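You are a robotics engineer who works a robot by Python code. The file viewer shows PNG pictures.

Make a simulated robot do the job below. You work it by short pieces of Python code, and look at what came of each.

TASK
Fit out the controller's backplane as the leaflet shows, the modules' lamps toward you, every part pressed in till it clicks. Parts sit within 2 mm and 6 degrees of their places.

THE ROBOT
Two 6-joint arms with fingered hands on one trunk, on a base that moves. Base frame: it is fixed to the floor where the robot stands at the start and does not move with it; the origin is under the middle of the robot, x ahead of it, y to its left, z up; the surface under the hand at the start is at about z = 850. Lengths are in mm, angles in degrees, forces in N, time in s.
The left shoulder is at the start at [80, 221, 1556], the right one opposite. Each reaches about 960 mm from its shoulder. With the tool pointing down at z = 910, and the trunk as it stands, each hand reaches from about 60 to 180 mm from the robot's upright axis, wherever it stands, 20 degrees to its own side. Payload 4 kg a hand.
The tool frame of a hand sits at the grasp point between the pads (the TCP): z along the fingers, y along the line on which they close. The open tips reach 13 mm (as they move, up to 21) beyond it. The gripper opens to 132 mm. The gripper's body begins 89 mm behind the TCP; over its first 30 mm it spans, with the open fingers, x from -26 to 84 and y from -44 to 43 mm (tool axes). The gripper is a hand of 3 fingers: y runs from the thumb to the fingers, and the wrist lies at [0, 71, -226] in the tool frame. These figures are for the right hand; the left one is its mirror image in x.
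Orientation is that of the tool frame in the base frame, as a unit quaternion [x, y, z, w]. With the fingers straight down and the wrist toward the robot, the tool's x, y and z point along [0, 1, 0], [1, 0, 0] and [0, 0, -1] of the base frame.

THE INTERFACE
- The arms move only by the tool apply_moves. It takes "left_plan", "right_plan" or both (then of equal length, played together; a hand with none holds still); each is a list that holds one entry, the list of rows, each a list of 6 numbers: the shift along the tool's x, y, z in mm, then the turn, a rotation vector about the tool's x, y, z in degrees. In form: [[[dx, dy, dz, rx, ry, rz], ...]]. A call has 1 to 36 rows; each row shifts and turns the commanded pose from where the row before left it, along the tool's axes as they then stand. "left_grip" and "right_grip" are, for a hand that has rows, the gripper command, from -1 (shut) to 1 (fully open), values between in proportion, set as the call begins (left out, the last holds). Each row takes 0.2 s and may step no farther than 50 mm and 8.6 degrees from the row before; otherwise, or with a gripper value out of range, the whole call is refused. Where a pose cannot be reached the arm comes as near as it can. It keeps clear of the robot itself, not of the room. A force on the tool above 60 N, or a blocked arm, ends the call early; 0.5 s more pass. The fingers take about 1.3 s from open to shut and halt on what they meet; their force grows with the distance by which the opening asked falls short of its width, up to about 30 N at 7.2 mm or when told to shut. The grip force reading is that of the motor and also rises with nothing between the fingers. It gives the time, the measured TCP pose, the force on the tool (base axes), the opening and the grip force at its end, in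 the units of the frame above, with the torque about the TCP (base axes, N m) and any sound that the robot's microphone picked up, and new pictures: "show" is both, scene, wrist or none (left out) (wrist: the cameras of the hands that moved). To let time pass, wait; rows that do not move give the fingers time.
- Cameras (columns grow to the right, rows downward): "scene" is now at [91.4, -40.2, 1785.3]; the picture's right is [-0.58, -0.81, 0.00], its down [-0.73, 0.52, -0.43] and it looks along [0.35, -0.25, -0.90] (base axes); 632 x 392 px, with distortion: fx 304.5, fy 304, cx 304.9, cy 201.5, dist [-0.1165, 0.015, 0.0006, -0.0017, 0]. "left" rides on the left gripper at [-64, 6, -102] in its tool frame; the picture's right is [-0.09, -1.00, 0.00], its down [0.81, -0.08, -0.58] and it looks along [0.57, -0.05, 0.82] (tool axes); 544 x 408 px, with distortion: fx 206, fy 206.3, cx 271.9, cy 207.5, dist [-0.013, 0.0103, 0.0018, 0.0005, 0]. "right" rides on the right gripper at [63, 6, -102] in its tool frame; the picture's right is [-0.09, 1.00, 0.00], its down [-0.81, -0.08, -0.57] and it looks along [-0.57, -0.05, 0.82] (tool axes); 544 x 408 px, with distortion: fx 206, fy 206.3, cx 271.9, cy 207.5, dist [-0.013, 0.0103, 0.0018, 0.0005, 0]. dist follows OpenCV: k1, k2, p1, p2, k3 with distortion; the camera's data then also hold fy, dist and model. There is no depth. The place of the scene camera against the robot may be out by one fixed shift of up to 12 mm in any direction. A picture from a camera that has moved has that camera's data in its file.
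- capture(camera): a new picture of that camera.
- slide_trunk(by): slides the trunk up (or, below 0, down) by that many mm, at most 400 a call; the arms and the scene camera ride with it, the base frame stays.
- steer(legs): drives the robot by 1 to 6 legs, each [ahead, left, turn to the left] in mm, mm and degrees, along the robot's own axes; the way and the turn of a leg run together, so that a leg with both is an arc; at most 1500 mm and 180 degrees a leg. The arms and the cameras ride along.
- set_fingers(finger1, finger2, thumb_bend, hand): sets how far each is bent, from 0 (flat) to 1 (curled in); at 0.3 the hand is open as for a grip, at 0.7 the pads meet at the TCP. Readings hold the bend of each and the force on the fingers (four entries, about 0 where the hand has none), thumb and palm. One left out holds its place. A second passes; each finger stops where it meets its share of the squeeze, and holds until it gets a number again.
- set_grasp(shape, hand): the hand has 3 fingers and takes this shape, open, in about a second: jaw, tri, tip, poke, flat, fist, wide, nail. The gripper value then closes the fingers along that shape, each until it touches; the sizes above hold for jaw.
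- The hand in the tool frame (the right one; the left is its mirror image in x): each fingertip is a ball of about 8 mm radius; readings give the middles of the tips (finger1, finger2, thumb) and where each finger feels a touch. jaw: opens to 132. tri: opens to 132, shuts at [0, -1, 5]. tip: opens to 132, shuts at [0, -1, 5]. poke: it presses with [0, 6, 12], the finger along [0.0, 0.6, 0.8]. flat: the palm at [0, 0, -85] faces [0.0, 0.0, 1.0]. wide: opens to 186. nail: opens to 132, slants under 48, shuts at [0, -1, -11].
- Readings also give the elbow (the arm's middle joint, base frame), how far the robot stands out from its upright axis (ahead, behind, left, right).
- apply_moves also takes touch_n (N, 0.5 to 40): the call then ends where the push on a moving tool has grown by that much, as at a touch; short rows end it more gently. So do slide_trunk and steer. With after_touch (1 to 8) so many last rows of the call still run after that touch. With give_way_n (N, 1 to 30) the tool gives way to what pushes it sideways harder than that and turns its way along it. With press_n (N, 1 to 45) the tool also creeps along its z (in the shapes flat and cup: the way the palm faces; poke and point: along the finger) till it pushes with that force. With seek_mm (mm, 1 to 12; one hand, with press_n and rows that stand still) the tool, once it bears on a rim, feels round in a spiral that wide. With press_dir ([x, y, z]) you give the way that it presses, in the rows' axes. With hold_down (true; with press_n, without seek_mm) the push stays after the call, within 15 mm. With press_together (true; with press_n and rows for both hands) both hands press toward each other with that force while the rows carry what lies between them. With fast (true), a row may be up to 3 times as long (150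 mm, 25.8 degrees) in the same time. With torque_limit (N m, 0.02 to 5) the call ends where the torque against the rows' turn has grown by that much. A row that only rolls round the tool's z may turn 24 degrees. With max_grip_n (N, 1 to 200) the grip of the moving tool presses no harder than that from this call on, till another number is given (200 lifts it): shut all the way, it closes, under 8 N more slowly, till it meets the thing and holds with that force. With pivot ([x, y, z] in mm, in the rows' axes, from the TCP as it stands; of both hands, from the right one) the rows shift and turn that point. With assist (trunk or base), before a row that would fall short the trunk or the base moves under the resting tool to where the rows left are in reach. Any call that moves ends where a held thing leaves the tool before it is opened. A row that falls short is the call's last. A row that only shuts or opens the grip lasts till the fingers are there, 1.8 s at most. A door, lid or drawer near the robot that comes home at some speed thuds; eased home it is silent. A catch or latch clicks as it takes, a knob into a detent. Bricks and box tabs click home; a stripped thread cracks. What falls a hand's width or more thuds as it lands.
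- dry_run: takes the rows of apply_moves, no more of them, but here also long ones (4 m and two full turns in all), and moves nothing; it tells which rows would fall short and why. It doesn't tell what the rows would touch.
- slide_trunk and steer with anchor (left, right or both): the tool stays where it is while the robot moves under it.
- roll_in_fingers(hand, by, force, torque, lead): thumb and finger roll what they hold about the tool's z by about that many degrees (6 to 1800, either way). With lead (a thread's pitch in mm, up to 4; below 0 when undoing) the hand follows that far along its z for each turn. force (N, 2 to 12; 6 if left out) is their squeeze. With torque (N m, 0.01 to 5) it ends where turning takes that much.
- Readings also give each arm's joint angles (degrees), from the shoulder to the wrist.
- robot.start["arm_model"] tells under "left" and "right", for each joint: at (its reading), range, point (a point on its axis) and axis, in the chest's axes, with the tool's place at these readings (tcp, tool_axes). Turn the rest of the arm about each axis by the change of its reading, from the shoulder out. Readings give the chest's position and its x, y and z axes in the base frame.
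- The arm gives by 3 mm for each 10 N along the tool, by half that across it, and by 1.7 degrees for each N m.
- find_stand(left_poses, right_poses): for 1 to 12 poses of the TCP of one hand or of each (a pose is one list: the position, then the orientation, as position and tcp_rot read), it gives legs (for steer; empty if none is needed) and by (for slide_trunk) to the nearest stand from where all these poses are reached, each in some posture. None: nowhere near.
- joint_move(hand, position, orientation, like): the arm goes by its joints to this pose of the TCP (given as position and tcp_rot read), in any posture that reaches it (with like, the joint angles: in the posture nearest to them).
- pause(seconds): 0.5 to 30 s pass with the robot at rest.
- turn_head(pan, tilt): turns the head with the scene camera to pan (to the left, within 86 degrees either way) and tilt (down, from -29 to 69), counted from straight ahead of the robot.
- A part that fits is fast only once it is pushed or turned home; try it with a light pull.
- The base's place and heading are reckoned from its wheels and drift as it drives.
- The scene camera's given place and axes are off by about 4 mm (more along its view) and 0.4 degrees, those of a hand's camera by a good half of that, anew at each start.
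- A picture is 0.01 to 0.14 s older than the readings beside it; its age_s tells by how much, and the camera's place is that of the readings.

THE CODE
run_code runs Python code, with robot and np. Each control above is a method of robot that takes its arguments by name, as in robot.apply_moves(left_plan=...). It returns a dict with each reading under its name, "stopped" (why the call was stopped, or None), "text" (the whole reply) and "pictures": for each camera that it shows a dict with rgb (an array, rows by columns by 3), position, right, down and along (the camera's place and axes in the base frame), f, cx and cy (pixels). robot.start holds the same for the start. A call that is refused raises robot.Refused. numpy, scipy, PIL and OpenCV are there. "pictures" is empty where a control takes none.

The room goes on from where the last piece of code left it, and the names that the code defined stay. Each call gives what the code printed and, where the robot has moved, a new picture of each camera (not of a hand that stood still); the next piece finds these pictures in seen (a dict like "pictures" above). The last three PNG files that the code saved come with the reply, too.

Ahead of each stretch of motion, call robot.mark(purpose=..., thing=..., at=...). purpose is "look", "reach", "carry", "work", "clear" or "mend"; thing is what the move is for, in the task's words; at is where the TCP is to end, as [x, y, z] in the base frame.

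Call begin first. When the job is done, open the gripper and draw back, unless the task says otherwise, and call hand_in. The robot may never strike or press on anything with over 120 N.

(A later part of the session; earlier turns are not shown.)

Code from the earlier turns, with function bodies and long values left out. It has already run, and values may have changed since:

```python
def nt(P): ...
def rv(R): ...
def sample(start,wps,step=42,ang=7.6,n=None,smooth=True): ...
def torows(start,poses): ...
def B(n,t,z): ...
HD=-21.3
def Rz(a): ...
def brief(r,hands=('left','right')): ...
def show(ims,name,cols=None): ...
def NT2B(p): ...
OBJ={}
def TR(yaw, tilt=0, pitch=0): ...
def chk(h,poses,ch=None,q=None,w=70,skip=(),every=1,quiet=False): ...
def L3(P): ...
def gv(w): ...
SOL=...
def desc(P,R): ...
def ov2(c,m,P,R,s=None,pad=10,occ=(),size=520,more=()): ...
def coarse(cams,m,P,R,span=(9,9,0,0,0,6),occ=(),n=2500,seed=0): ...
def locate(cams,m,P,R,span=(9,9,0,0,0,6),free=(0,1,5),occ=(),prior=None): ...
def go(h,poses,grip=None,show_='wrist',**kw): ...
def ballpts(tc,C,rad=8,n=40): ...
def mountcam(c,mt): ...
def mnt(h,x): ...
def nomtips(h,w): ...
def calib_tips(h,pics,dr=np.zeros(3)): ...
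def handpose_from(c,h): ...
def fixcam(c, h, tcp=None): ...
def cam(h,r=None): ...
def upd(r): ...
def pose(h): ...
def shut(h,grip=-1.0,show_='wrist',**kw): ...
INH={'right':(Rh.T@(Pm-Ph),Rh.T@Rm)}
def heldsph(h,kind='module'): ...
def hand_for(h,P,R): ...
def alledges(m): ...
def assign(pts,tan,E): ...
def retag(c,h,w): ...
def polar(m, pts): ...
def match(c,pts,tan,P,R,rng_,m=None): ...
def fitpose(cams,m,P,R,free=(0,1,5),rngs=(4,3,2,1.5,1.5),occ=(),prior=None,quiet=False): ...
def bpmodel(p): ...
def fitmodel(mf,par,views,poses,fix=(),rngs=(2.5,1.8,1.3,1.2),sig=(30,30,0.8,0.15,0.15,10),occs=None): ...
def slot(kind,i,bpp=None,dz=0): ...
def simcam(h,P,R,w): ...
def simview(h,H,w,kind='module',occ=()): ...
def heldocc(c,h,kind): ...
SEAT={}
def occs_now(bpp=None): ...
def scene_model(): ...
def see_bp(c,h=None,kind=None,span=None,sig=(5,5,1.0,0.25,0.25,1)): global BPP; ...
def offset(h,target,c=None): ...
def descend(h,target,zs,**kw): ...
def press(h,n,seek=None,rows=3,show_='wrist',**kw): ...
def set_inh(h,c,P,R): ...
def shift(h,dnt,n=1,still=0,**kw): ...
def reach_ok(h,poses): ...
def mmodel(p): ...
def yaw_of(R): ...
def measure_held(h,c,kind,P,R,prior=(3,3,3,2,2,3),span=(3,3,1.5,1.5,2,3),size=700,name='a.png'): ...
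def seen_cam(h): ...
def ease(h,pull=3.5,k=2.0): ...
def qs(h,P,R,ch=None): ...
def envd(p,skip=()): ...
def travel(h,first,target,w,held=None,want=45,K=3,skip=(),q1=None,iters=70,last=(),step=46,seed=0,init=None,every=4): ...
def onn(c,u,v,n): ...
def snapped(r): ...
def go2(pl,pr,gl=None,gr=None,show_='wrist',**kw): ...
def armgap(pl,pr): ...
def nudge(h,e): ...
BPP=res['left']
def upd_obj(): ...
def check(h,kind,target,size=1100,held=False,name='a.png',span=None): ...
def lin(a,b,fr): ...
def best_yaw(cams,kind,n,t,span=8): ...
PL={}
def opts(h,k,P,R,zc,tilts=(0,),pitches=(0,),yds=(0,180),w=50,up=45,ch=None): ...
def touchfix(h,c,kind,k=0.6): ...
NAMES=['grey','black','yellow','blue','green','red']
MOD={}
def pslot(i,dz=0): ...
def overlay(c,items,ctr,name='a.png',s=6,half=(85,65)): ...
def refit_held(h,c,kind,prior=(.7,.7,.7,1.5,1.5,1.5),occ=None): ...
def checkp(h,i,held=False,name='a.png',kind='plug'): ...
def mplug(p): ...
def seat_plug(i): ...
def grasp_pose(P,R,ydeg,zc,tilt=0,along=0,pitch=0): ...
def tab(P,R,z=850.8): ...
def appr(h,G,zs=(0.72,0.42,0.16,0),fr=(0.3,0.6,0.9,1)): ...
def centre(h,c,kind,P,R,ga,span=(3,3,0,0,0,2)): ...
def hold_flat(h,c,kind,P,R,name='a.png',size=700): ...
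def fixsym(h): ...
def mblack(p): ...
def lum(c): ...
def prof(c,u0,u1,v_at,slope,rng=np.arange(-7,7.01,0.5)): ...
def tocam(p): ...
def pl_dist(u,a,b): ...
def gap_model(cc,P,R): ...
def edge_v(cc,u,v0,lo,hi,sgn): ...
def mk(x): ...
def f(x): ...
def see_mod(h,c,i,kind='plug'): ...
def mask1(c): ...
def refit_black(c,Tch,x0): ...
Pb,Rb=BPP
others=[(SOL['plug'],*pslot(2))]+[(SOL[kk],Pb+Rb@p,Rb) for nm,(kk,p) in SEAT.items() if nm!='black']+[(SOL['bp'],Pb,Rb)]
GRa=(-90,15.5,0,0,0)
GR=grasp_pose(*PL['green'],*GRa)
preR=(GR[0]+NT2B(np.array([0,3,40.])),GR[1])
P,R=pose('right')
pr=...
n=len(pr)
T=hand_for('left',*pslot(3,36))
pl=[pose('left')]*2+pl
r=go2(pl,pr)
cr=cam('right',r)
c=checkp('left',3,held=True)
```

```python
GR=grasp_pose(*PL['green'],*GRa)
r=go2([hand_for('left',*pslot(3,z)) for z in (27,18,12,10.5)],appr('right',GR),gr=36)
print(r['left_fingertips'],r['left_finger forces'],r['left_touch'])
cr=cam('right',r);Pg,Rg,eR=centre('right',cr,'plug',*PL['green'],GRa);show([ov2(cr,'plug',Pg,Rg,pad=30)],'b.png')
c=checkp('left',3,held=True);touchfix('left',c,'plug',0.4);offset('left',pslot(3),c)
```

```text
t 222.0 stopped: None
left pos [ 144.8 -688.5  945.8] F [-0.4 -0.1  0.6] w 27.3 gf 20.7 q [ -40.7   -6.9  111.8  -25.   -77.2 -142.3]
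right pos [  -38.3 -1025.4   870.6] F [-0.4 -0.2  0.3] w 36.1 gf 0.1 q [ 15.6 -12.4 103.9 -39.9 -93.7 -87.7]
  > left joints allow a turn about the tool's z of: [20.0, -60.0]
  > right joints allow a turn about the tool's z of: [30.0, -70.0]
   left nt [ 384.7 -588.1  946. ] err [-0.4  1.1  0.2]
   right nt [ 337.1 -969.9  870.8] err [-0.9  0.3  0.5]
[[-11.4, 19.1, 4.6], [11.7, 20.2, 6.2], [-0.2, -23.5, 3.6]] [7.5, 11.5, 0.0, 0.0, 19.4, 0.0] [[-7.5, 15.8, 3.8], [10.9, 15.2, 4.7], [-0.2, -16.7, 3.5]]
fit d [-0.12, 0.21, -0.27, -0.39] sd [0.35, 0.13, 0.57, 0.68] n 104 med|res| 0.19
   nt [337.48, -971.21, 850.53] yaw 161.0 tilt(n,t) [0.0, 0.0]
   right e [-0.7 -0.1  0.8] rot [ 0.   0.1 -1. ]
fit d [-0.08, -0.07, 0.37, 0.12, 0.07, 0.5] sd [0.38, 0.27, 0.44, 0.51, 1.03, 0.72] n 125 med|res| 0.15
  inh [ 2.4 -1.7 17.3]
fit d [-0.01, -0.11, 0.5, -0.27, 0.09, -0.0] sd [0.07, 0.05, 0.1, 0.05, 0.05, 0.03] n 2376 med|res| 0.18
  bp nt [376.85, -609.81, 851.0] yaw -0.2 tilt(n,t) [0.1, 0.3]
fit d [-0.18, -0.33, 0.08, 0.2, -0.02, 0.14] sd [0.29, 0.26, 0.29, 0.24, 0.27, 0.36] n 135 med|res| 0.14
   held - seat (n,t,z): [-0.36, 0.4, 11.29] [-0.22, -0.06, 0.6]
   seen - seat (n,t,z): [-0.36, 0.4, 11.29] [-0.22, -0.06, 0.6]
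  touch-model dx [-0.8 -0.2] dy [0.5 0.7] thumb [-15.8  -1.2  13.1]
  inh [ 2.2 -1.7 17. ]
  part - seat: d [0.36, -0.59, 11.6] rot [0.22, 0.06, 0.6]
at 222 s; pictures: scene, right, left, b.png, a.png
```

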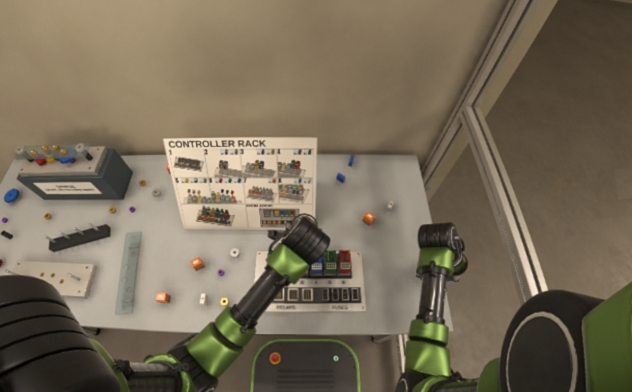

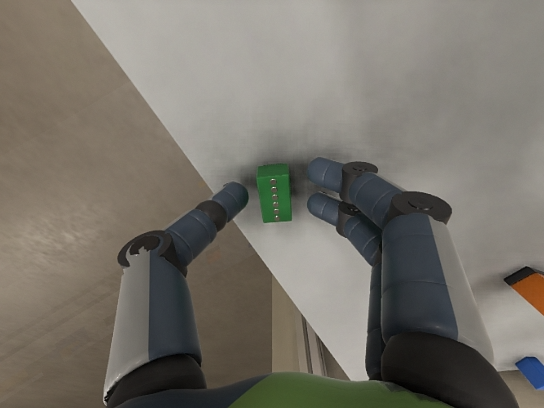

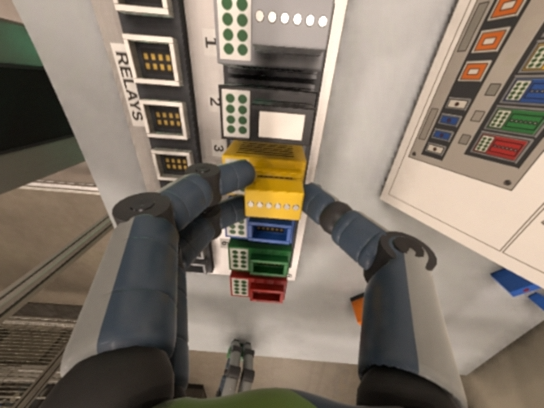

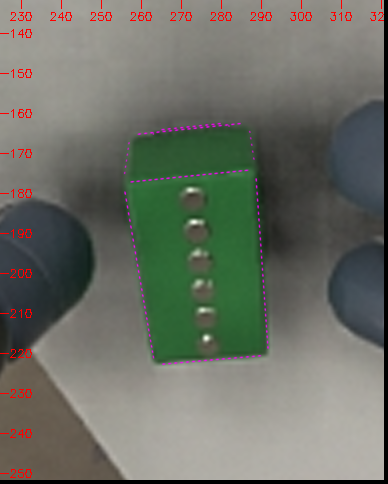

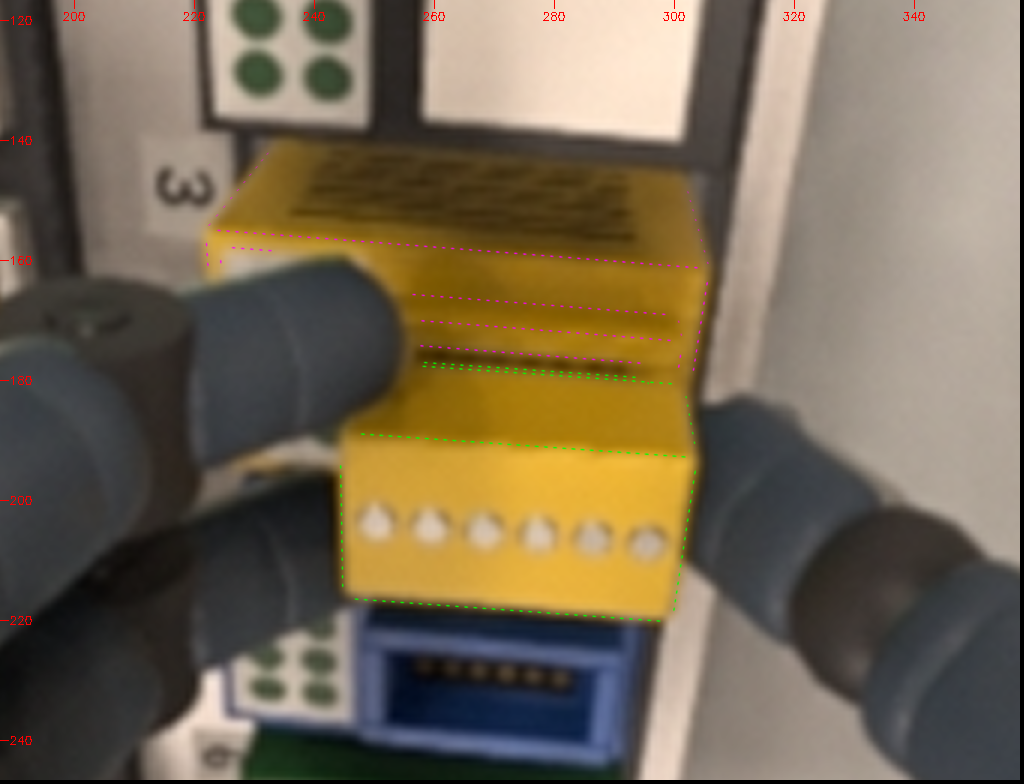

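```python
r=descend('left',pslot(3),[10.5,9,7.5,6,4.5,3,1.5,0],touch_n=5)
c=checkp('left',3,name=None);d,a=offset('left',pslot(3),c)
if d[2]<6.6:
    robot.mark(purpose='work',thing='yellow plug',at=L3(hand_for('left',*pslot(3))[0]))
    r=press('left',16,rows=5);print(snapped(r));c=checkp('left',3)
print(r['left_fingertips'],r['left_finger forces'],r['left_touch'])
```

```text
t 223.9 stopped: stopped in row 7 (left hand): the force on the tool changed by as much as was asked; the commanded pose now lies on the row's line, as far along as the tool got
left pos [ 146.2 -689.2  941.1] F [ 0.3 -1.7 -1.1] w 24.7 gf 30.0 q [ -40.3   -6.9  111.1  -24.6  -76.3 -142.9]
  > left joints allow a turn about the tool's z of: [20.0, -60.0]
  > stopped in row 7 (left hand): the force on the tool changed by as much as was asked; the commanded pose now lies on the row's line, as far along as the tool got
  nt [ 386.9 -588.7  942. ] err [1.8 0.  7.6] rot err [-0.23, 0.05, 0.06]
fit d [0.48, 0.77, 0.51, -0.44, 0.38, 0.54] sd [0.47, 0.39, 0.57, 0.84, 1.18, 1.28] n 92 med|res| 0.20
fit d [-0.04, -0.17, 0.38, -0.24, 0.21, -0.04] sd [0.06, 0.05, 0.1, 0.05, 0.05, 0.03] n 2410 med|res| 0.18
  bp nt [376.79, -610.79, 850.88] yaw -0.1 tilt(n,t) [0.2, 0.2]
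fit d [-0.34, 0.15, -0.01, -0.09, -0.09, -0.19] sd [0.28, 0.26, 0.29, 0.25, 0.28, 0.38] n 95 med|res| 0.20
   held - seat (n,t,z): [1.94, 0.24, 7.8] [0.04, -0.01, 0.36]
   seen - seat (n,t,z): [1.47, -0.53, 8.31] [0.48, -0.39, 0.9]
  part - seat: d [-1.94, -0.24, 7.8] rot [-0.04, 0.01, 0.36]
[[-12.3, 9.2, 2.0], [12.0, 21.7, 4.9], [0.0, -20.7, 3.3]] [5.0, 20.1, 0.0, 0.1, 24.8, 0.0] [[-6.1, 9.2, 2.2], [11.4, 16.3, 4.1], [-0.3, -13.2, 3.0]]
at 224 s; pictures: scene, left
```

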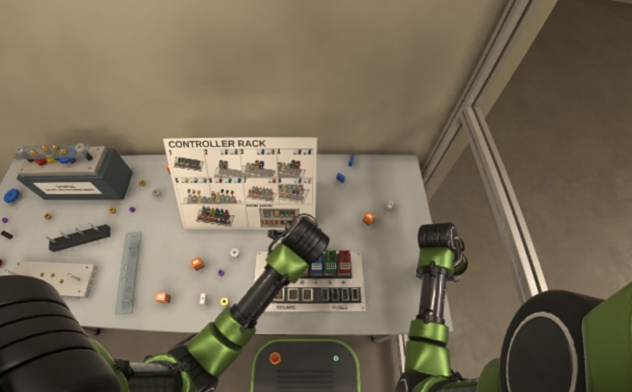

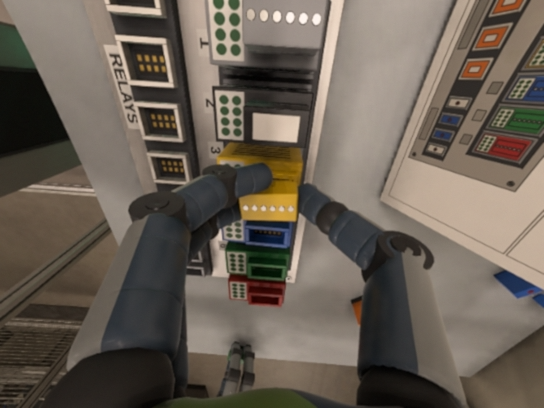

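```python
rc=robot.capture(camera='left');print(rc['text'][:600])
c=cam('left',dict(r,pictures=rc['pictures']))
def mask1L(c,y0):
    P,R=c['tcp'];S=np.array([[-12,y0+dy,z,rr] for dy,z,rr in ((0,2,9.5),(7,-5,10),(14,-12,11),(22,-20,12),(30,-32,13))],float);S[:,:3]=S[:,:3]@R.T+P
    c['fs']=np.vstack([c['fs'],S]);return c
mask1L(c,7)
o=heldocc(c,'left','plug');P,R=coarse([c],'plug',o[1],o[2],(4,3,2,6,4,6),occ=occs_now(),n=4000)
P,R=fitpose([c],'plug',P,R,range(6),(2,1.5,1.2,1.2),occs_now(),prior=(2,1.5,1.5,5,4,5));set_inh('left',c,P,R)
print((np.array(r['left_touch'])-INH['left'][0])@INH['left'][1])
others=see_mod('left',c,3);offset('left',pslot(3),c)
overlay(c,[('plug',P,R,occs_now(),(0,255,0)),('module',*MOD[3],others,(255,0,255))],P+[0,0,8],s=8,half=(65,55))
```

```text
taken
fit d [-0.25, 0.72, -0.24, 0.76, 0.98, 1.9] sd [0.76, 0.63, 0.7, 0.98, 1.98, 1.35] n 83 med|res| 0.13
  inh [ 3.2  0.9 16.3]
[[  6.5  -9.4  14.9]
 [ 15.4   7.2  12.7]
 [-15.1  -1.5  12.6]]
fit d [-0.02, -0.14, 0.39, -0.25, 0.21, -0.02] sd [0.06, 0.05, 0.1, 0.05, 0.05, 0.03] n 2386 med|res| 0.18
  bp nt [376.79, -610.79, 850.89] yaw -0.1 tilt(n,t) [0.2, 0.3]
fit d [-0.36, 0.16, -0.01, -0.08, -0.09, -0.17] sd [0.28, 0.26, 0.29, 0.25, 0.27, 0.38] n 91 med|res| 0.18
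  part - seat: d [0.63, 0.76, 8.52] rot [-0.94, 0.35, 3.77]
at 224 s; pictures: a.png
```

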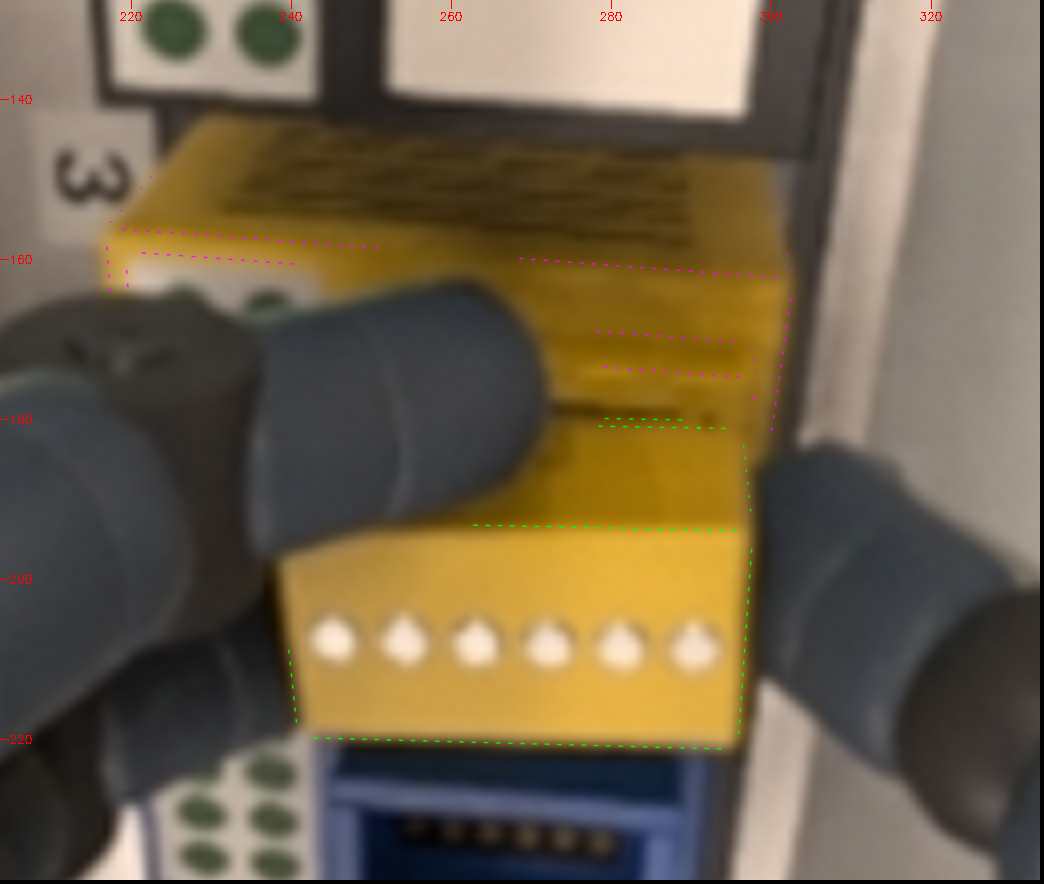

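```python
robot.mark(purpose='mend',thing='yellow plug',at=L3(hand_for('left',*pslot(3))[0]))
r=descend('left',pslot(3),[8.4,7.6,6.2,4.7,3.2,1.7],touch_n=5)
print(r['left_fingertips'],r['left_finger forces'],r['left_touch'])
rc=robot.capture(camera='left');c=cam('left',dict(r,pictures=rc['pictures']));mask1L(c,r['left_fingertips'][0][1]-2)
o=heldocc(c,'left','plug');P,R=coarse([c],'plug',o[1],o[2],(4,3,3,6,4,6),occ=occs_now(),n=4000)
P,R=fitpose([c],'plug',P,R,range(6),(2,1.5,1.2,1.2),occs_now(),prior=(2,1.5,1.5,5,4,5));set_inh('left',c,P,R)
print((np.array(r['left_touch'])-INH['left'][0])@INH['left'][1])
others=see_mod('left',c,3);offset('left',pslot(3),c)
overlay(c,[('plug',P,R,occs_now(),(0,255,0)),('module',*MOD[3],others,(255,0,255))],P+[0,0,8],s=8,half=(65,55))
```

```text
t 225.5 stopped: stopped in row 6 (left hand): the force on the tool changed by as much as was asked; the commanded pose now lies on the row's line, as far along as the tool got
left pos [ 147.3 -687.2  940.2] F [ 0.3 -1.9 -1.7] w 25.5 gf 30.0 q [ -39.2   -7.5  111.4  -21.7  -73.8 -147. ]
  > left joints allow a turn about the tool's z of: [20.0, -70.0]
  > stopped in row 6 (left hand): the force on the tool changed by as much as was asked; the commanded pose now lies on the row's line, as far along as the tool got
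  nt [ 387.6 -587.   939.8] err [-0.2  0.9  4.7] rot err [0.18, -0.23, -0.13]
[[-12.3, 9.2, 2.0], [12.0, 21.7, 4.9], [0.3, -19.3, 2.4]] [4.1, 21.4, 0.0, 0.1, 25.1, 0.0] [[-6.1, 9.1, 2.8], [11.4, 18.0, 5.0], [1.3, -13.8, 2.8]]
fit d [0.78, -0.41, 0.94, 0.22, -1.16, -0.18] sd [0.71, 0.6, 0.69, 0.97, 1.83, 1.15] n 76 med|res| 0.08
  inh [ 4.2  1.  16.4]
[[  5.5 -10.1  14.9]
 [ 16.7   5.9  12.5]
 [-16.2   0.   12.3]]
fit d [0.02, -0.28, 0.04, 0.01, 0.06, 0.03] sd [0.06, 0.08, 0.09, 0.06, 0.05, 0.03] n 2459 med|res| 0.08
  bp nt [376.64, -610.94, 850.54] yaw -0.3 tilt(n,t) [0.1, -0.0]
fit d [-0.15, 0.08, -0.02, -0.04, -0.0, 0.15] sd [0.31, 0.32, 0.29, 0.27, 0.28, 0.46] n 57 med|res| 0.05
  part - seat: d [0.31, -0.54, 6.49] rot [1.6, 2.27, 1.4]
at 226 s; pictures: scene, left, a.png
```

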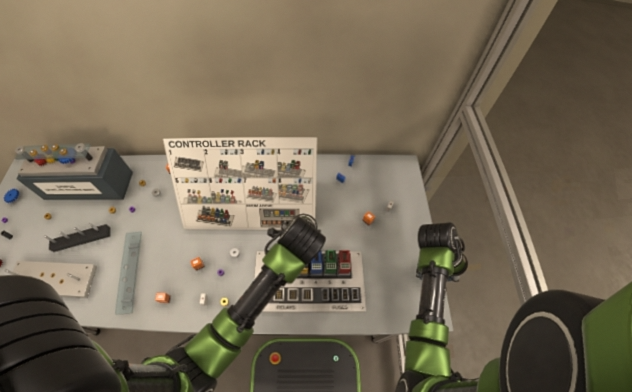

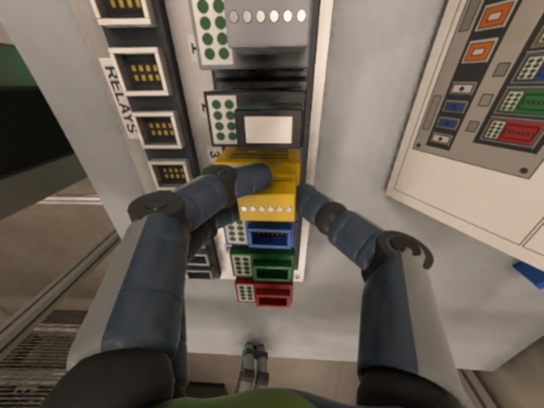

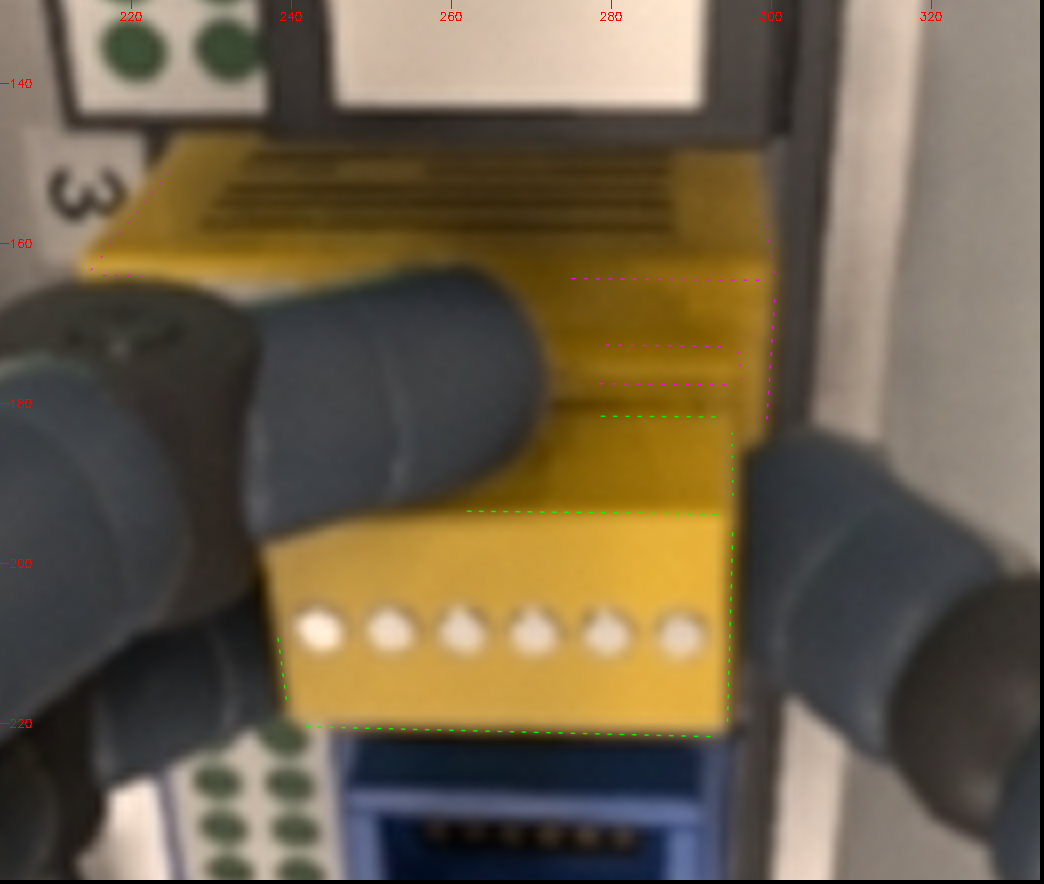

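```python
def see_mod(h,c,i,kind='plug'):
    m,oc=see_bp(c,h,kind,span=(2.5,3,0,0,0,0.5));k=NAMES[i-1];Pb,Rb=BPP
    others=oc+[(SOL[kk],Pb+Rb@p,Rb) for nm,(kk,p) in SEAT.items() if nm!=k]+[(SOL['bp'],Pb,Rb)]
    MOD[i]=fitpose([c],'module',Pb+Rb@SEAT[k][1],Rb,range(6),(1.5,1.2,1.2),others,prior=(.6,.4,.3,.3,.3,.5));return others
others=see_mod('left',c,3);offset('left',pslot(3),c)
P2,R2=fitpose([c],'plug',P,R,range(6),(2,1.5,1.2,1.2),occs_now(),prior=(2,1.5,1.5,5,4,5));T=pslot(3);print(T[1].T@(P2-T[0]),np.degrees(rv(T[1].T@R2)))
overlay(c,[('plug',P,R,occs_now(),(0,255,0)),(scene_model(),*BPP,others[:1],(255,0,255))],P+[0,0,8],s=6,half=(85,85))
```

```text
fit d [-0.05, -0.18, 0.33, -0.31, 0.08, -0.01] sd [0.06, 0.04, 0.09, 0.04, 0.05, 0.02] n 2514 med|res| 0.17
  bp nt [376.73, -609.54, 850.83] yaw -0.2 tilt(n,t) [0.1, 0.3]
fit d [-0.21, 0.05, -0.02, -0.03, -0.04, 0.08] sd [0.28, 0.27, 0.29, 0.25, 0.27, 0.38] n 68 med|res| 0.21
  part - seat: d [0.3, 1.22, 6.31] rot [1.3, 2.26, 1.34]
fit d [0.11, -0.16, 0.2, -0.11, -0.33, -0.2] sd [0.69, 0.57, 0.67, 0.95, 1.8, 1.11] n 76 med|res| 0.07
[0.4 1.1 6.5] [1.2 1.9 1.1]
at 226 s; pictures: a.png
```

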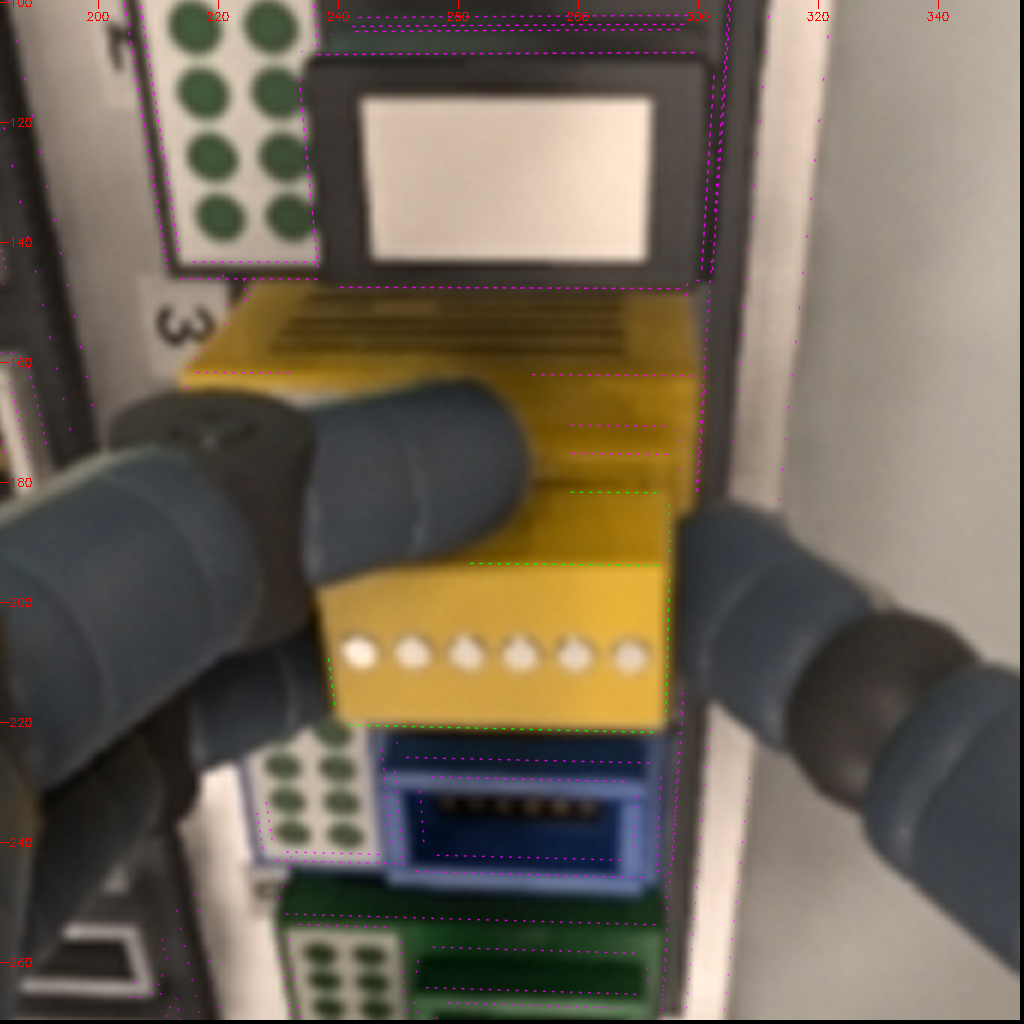

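```python
def relook(h,i,kind='plug',mask=None,span=(3,2.5,3,5,4,5)):
    c=cam(h,r)
    if mask: mask(c)
    o=heldocc(c,h,kind);P,R=coarse([c],kind,o[1],o[2],span,occ=occs_now(),n=3000)
    P,R=fitpose([c],kind,P,R,range(6),(2,1.5,1.2,1.2),occs_now(),prior=(1.5,1.2,1.2,4,3,4));set_inh(h,c,P,R)
    others=see_mod(h,c,i,kind);offset(h,pslot(i),c)
    overlay(c,[(kind,P,R,occs_now(),(0,255,0)),('module',*MOD[i],others,(255,0,255))],P+[0,0,8],s=8,half=(65,55));return c
robot.mark(purpose='work',thing='yellow plug',at=L3(hand_for('left',*pslot(3))[0]))
r=press('left',15,rows=5);print(snapped(r))
print(r['left_fingertips'],r['left_finger forces'],r['left_touch'])
c=relook('left',3,mask=lambda c:mask1L(c,r['left_fingertips'][0][1]-2))
```

```text
t 226.7 stopped: None
left pos [ 148.7 -690.2  934.8] F [ 1.1 -0.2 12.2] w 25.9 gf 30.4 q [ -39.2   -7.5  110.7  -21.7  -72.9 -146.8]
  > left joints allow a turn about the tool's z of: [20.0, -70.0]
  moved [ 1.4 -1.1 -3.5] T [0.0, 0.07, -0.07] [('left_mean force', [2.02, -0.58, 9.25]), ('right_mean force', [0.07, 0.22, -0.24])]
False
[[-12.3, 9.2, 2.0], [12.3, 22.6, 4.8], [0.0, -18.0, 1.9]] [5.0, 22.8, 0.1, 0.0, 27.7, 0.0] [[-5.6, 9.0, 1.6], [11.0, 18.4, 4.1], [0.6, -13.5, 2.4]]
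fit d [0.33, 0.11, 0.59, 1.47, -1.17, -1.05] sd [0.72, 0.68, 0.74, 1.0, 1.71, 1.35] n 74 med|res| 0.15
  inh [ 4.   0.8 15.8]
fit d [0.03, -0.12, 0.46, -0.24, 0.09, -0.0] sd [0.06, 0.04, 0.1, 0.04, 0.05, 0.02] n 2518 med|res| 0.17
  bp nt [377.57, -609.86, 850.96] yaw -0.1 tilt(n,t) [0.1, 0.2]
fit d [-0.15, -0.12, 0.01, 0.07, -0.06, -0.09] sd [0.29, 0.27, 0.29, 0.26, 0.28, 0.41] n 68 med|res| 0.14
  part - seat: d [-0.54, 1.58, 3.12] rot [0.24, 3.92, 1.86]
at 227 s; pictures: scene, left, a.png
```

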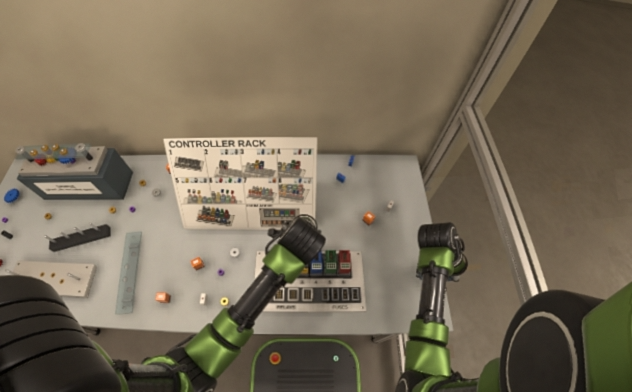

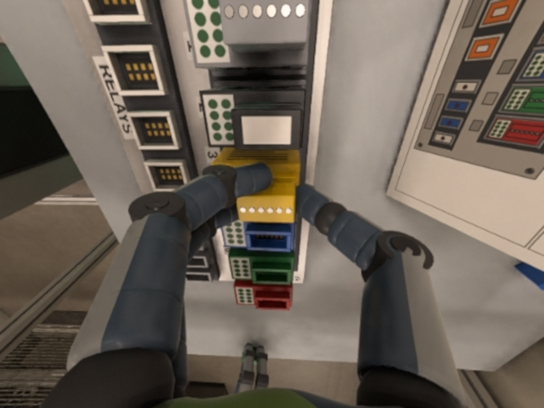

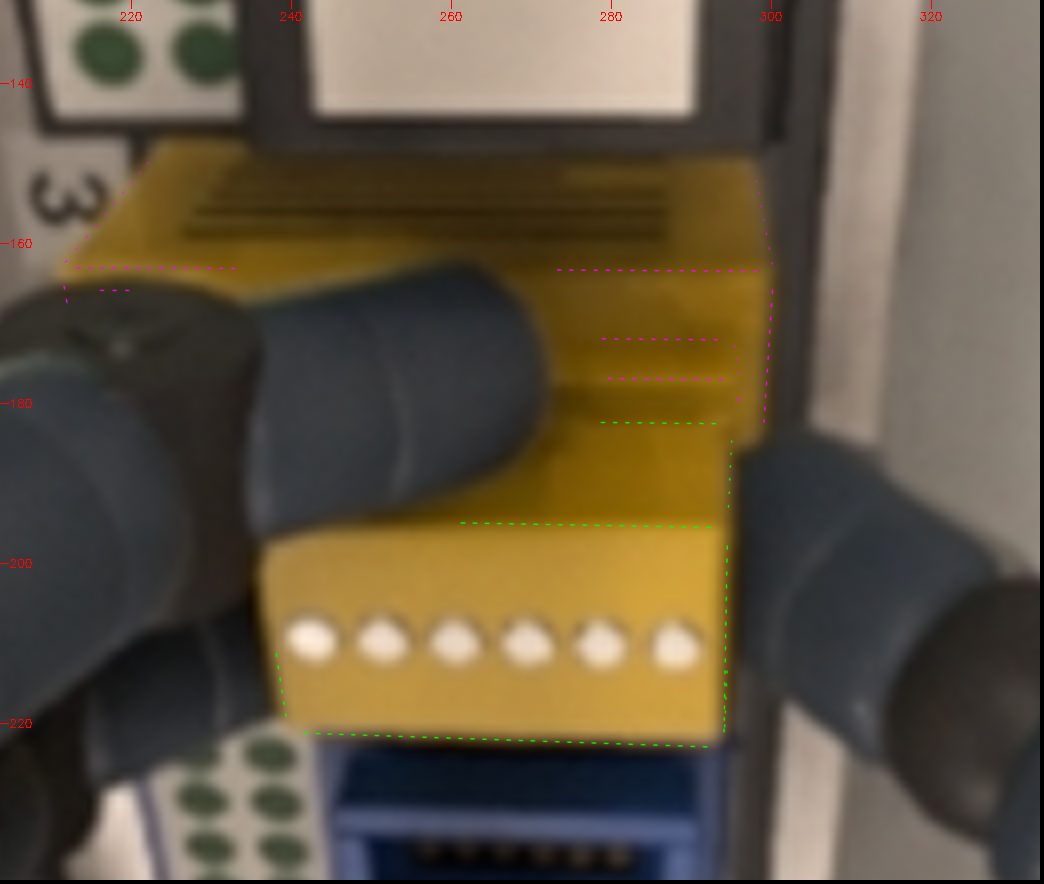

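```python
r=press('left',21,rows=5);print(snapped(r))
print(r['left_fingertips'],r['left_finger forces'],r['left_touch'])
c=relook('left',3,mask=lambda c:mask1L(c,r['left_fingertips'][0][1]-2))
```

```text
t 228.0 stopped: None
left pos [ 149.3 -689.3  931.1] F [ 5.4 -0.1 17.8] w 26.2 gf 30.2 q [ -39.1   -7.5  109.9  -21.8  -72.1 -146.5]
  > left joints allow a turn about the tool's z of: [20.0, -70.0]
  > heard: snap
  moved [ 0.5  0.6 -5.4] T [-0.05, 0.16, 0.0] [('left_mean force', [3.48, -0.11, 14.64]), ('right_mean force', [-0.17, 0.01, 0.13])]
True
[[-11.8, 7.8, 2.2], [11.6, 23.3, 4.6], [0.0, -18.0, 1.9]] [5.2, 21.3, 0.0, 0.0, 29.7, 0.0] [[-5.7, 6.4, 3.5], [11.1, 17.9, 4.2], [1.3, -13.2, 2.2]]
fit d [0.34, -0.05, -0.02, -0.21, 0.47, 1.13] sd [0.59, 0.79, 0.73, 1.27, 1.55, 1.11] n 67 med|res| 0.09
  inh [ 3.3  1.4 13.8]
fit d [-0.12, -0.12, -0.12, -0.23, -0.01, 0.01] sd [0.06, 0.04, 0.09, 0.04, 0.04, 0.02] n 2576 med|res| 0.18
  bp nt [377.58, -609.43, 850.38] yaw -0.2 tilt(n,t) [-0.0, 0.2]
fit d [-0.03, -0.09, 0.01, 0.05, -0.04, -0.1] sd [0.28, 0.27, 0.29, 0.26, 0.28, 0.42] n 51 med|res| 0.11
  part - seat: d [-0.54, 0.68, 0.37] rot [0.99, 1.88, 1.85]
at 228 s; pictures: scene, left, a.png
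```

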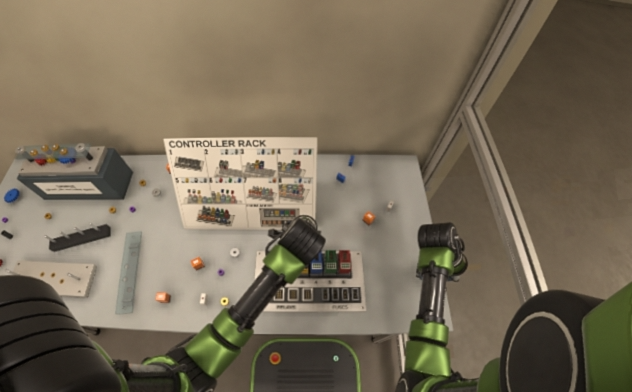

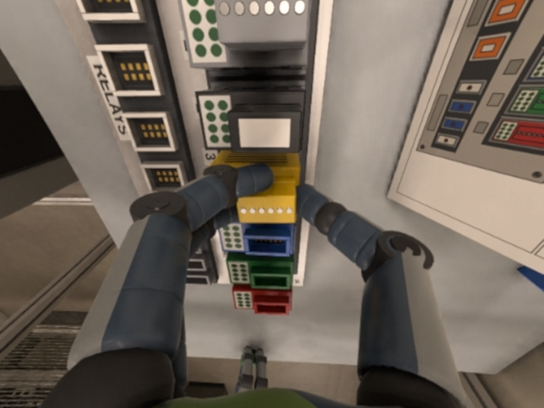

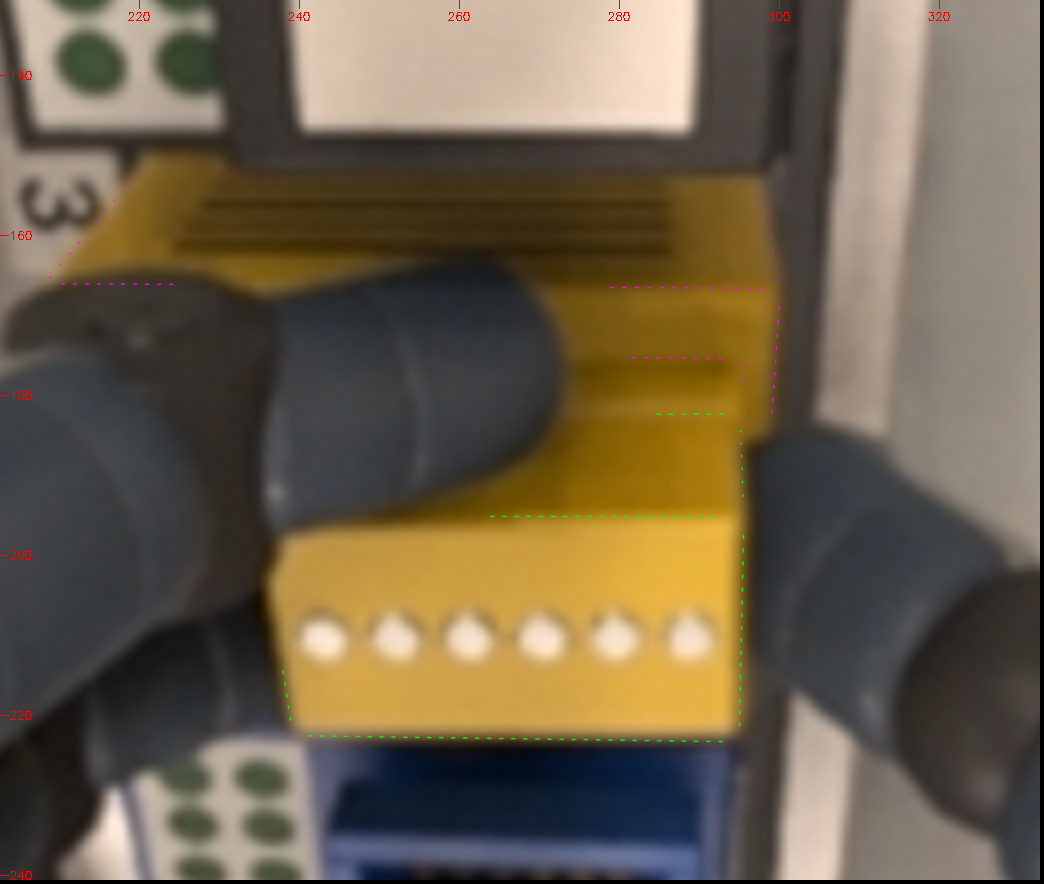

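```python
r2=ease('left',2.0,2.0)
robot.mark(purpose='reach',thing='green plug',at=L3(pose('right')[0]))
r=upd(robot.apply_moves(left_plan=[[[0.]*6]],right_plan=[[[0.]*6]],left_grip=gv(54),right_grip=-1.0,show='wrist'));brief(r)
print(r['right_fingertips'],r['right_finger forces'],r['right_touch'])
def verify_plug(h,i,kind='plug',name='a.png'):
    c=cam(h,r);m,oc=see_bp(c,span=(2.5,3,0,0,0,0.5));Pb,Rb=BPP;k=NAMES[i-1]
    others=[(SOL['plug'],*pslot(i))]+[(SOL[kk],Pb+Rb@p,Rb) for nm,(kk,p) in SEAT.items() if nm!=k]+[(SOL['bp'],Pb,Rb)]
    MOD[i]=fitpose([c],'module',Pb+Rb@SEAT[k][1],Rb,range(6),(1.5,1.2,1.2),others,prior=(.6,.4,.3,.3,.3,.5),quiet=True)
    print('plug against its seat:');fitpose([c],kind,*pslot(i),range(6),(2,1.5,1.2),occs_now(),prior=(.5,.4,2,1,1,1))
    overlay(c,[(kind,*pslot(i),occs_now(),(0,255,0)),('module',*MOD[i],others,(255,0,255))],pslot(i)[0]+[0,0,8],s=6,half=(65,55),name=name)
verify_plug('left',3);seat_plug(3)
cr=cam('right',r);hold_flat('right',cr,'plug',Pg,Rg,name='b.png');print((np.array(r['right_touch'])-INH['right'][0])@INH['right'][1])
```

```text
t 229.1 stopped: None
left pos [ 150.1 -688.9  932.8] F [ 4.8 -3.4  0.6] w 25.0 gf 29.5 q [ -39.1   -7.7  110.5  -21.7  -72.7 -146.6]
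  > left joints allow a turn about the tool's z of: [20.0, -70.0]
  nt [ 390.1 -587.3  932.8] err [ 0.6  0.2 -8. ] rot err [0.06, 0.15, 0.17]
t 231.8 stopped: None
left pos [ 150.3 -688.6  932.9] F [-0.2 -0.3  0.5] w 54.0 gf 0.1 q [ -39.1   -7.5  110.3  -21.8  -72.8 -146.7]
right pos [  -38.4 -1025.3   870.6] F [-1.2  0.5 -1.2] w 14.3 gf 30.1 q [ 15.6 -12.4 103.9 -39.9 -93.7 -87.7]
  > left joints allow a turn about the tool's z of: [20.0, -70.0]
  > right joints allow a turn about the tool's z of: [30.0, -70.0]
[[12.3, 13.9, 4.9], [-12.2, 14.0, 4.4], [0.9, -14.0, 3.2]] [15.2, 15.7, 0.1, 0.1, 31.1, 0.0] [[11.5, 9.1, 4.4], [-11.1, 9.1, 4.8], [-0.3, -8.9, 3.0]]
fit d [0.06, -0.09, 0.45, -0.22, -0.02, 0.01] sd [0.06, 0.04, 0.08, 0.04, 0.04, 0.02] n 2895 med|res| 0.15
  bp nt [378.16, -609.91, 850.95] yaw -0.1 tilt(n,t) [-0.0, 0.2]
plug against its seat:
fit d [0.5, 0.11, 1.31, 0.12, 0.62, 0.37] sd [0.29, 0.33, 0.48, 0.61, 0.73, 0.67] n 117 med|res| 0.17
fit d [-0.05, 0.11, 0.37, 0.13, 0.34, -1.32] sd [0.45, 0.33, 0.72, 0.78, 0.65, 0.85] n 83 med|res| 0.19
   nt [338.94, -969.61, 850.5] yaw 160.6 tilt(n,t) [-0.3, 0.2]
  inh [-1.7  0.9 20.3]
[[13.  -8.3 16. ]
 [-9.5 -8.1 15.5]
 [ 1.4  9.8 17.3]]
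at 232 s; pictures: scene, right, left, a.png, b.png
```

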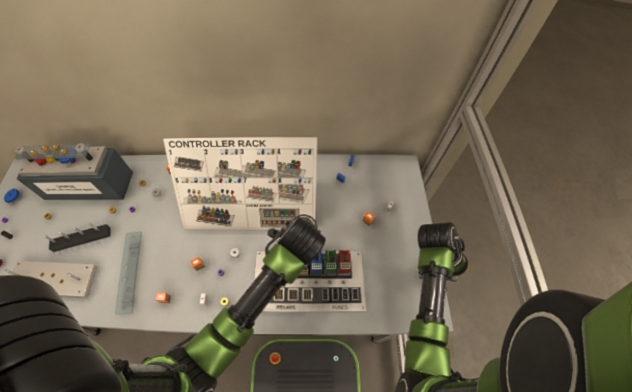

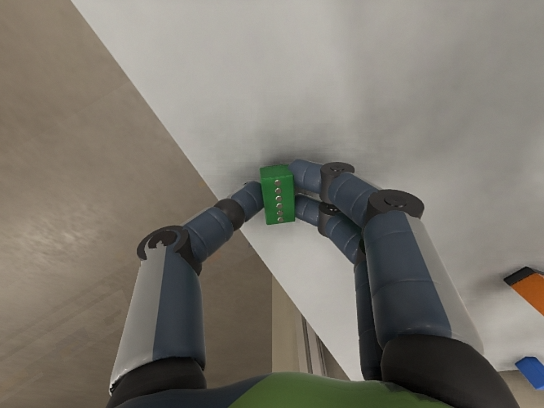

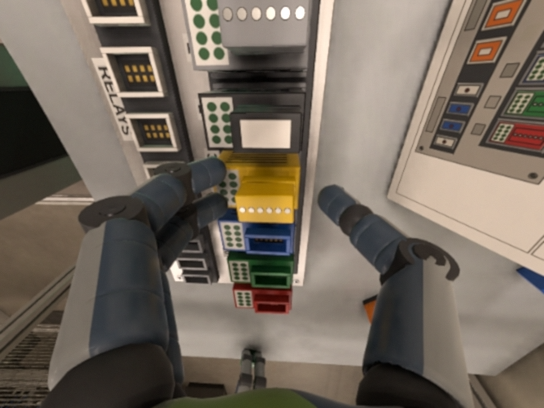

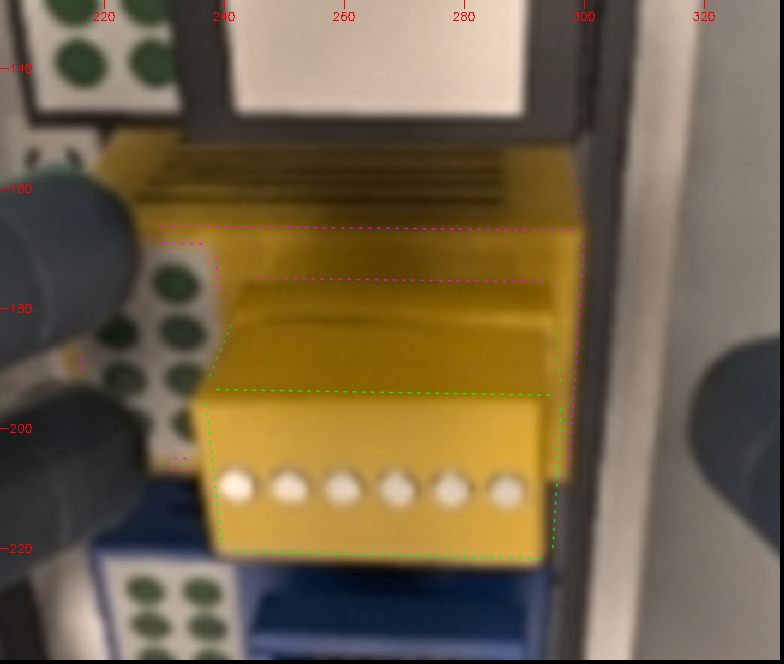

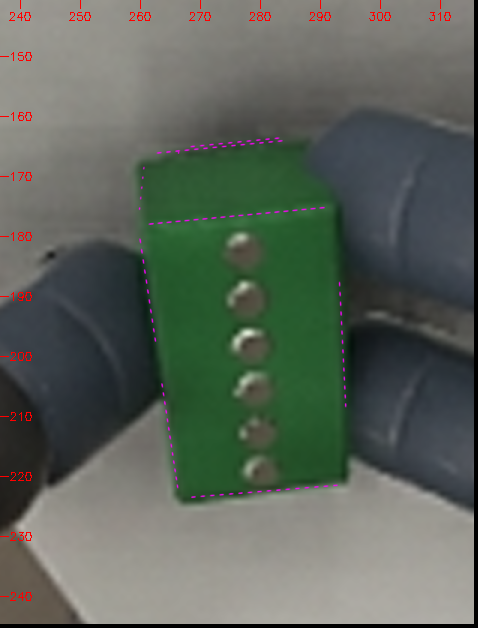

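```python
del OBJ['pgreen']
p,Ri=INH['right'];print(Ri)
T=hand_for('right',*pslot(5,30));print(yaw_of(T[1])+90, desc(*T))
if abs(((Rz(-HD)@T[1])[:,1])@[0,1,0]-1)>0.2: INH['right']=(p,Ri@Rz(180));T=hand_for('right',*pslot(5,30))
print(nt(T[0]),qs('right',*T),qs('right',*hand_for('right',*pslot(5,0))))
P,R=pose('right')
pr=sample(pose('right'),[(P+[0,0,35],R),(B(352,-880,950),TR(82)),(B(380,-740,972),TR(92)),T],step=42,ang=8.3);n=len(pr)
chk('right',pr,w=18,every=2)
P,R=pose('left')
pl=sample(pose('left'),[(P+[0,0,42],R),(B(385,-480,990),TR(-160,1,-2)),(B(370,-300,1000),TR(-120))],n=n+3)
pr=[pose('right')]*3+pr
chk('left',pl,w=54,every=2);print(len(pl),armgap(pl,pr),np.abs(np.array(torows(pose('left'),pl))).max(0))
```

```text
[[ 1. -0.  0.]
 [-0. -1.  0.]
 [ 0. -0. -1.]]
269.2994340704363 nt [385.37, -670.41, 967.85] yaw 179.3 tilt(n,t) [-0.3, -0.0]
[ 385.4 -670.4  967.8] [] []
0 [ 337.1 -969.1  910.2] [ 15.2 -12.3 110.2 -40.4 -98.5 -92.3] e0.0 27 finger-fence
2 [ 348.3 -901.   944.6] [   1.6  -13.4  116.8  -41.3 -105.8  -92.4] e0.0 93 finger-fence
4 [ 363.5 -825.7  962.5] [ -12.9  -10.7  117.4  -42.2 -113.6  -88.5] e0.0 76 finger-red
6 [ 378.8 -748.9  971.9] [ -25.4   -5.2  113.9  -42.4 -116.   -84.3] e18.0 33 finger-red
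8 [ 385.4 -670.4  967.8] [ -35.6    2.1  105.8  -40.2 -116.   -73.4] e56.1 31 finger-blue
worst (26.7, 'finger-fence', 0) max e 56.1 min margin -6
0 [ 389.8 -587.1  967.4] [ -38.7   -6.2  114.6  -21.   -78.1 -149.2] e0.0 20 finger-pyellow
2 [ 388.7 -558.3  984.4] [ -36.2   -7.6  118.9  -24.9  -83.1 -142.7] e0.0 33 finger-pblack
4 [ 385.8 -493.8  989. ] [ -27.7  -12.2  123.8  -26.6  -84.2 -139.3] e0.0 38 finger-pgrey
6 [ 382.3 -439.7  993.2] [ -19.9  -14.7  126.6  -28.8  -85.7 -135.5] e0.0 51 finger-pgrey
8 [ 378.  -385.2  996.9] [ -11.   -16.2  128.3  -30.6  -86.9 -132.7] e0.0 90 finger-pgrey
10 [ 372.9 -328.8  999.4] [  -0.9  -16.4  128.7  -31.7  -87.5 -130.9] e0.0 100 finger-rel2
11 [ 370. -300. 1000.] [   4.4  -15.9  128.4  -32.2  -87.7 -130.2] e0.0 100 finger-rel2
worst (20.0, 'finger-pyellow', 0) max e 0.0 min margin 11
12 [203, 209, 226, 242, 242, 224, 205, 187, 171, 154, 139, 124] [32.5 21.6 33.9  0.2  0.6  6.1]
at 232 s; pictures: none, as the robot has not moved
```

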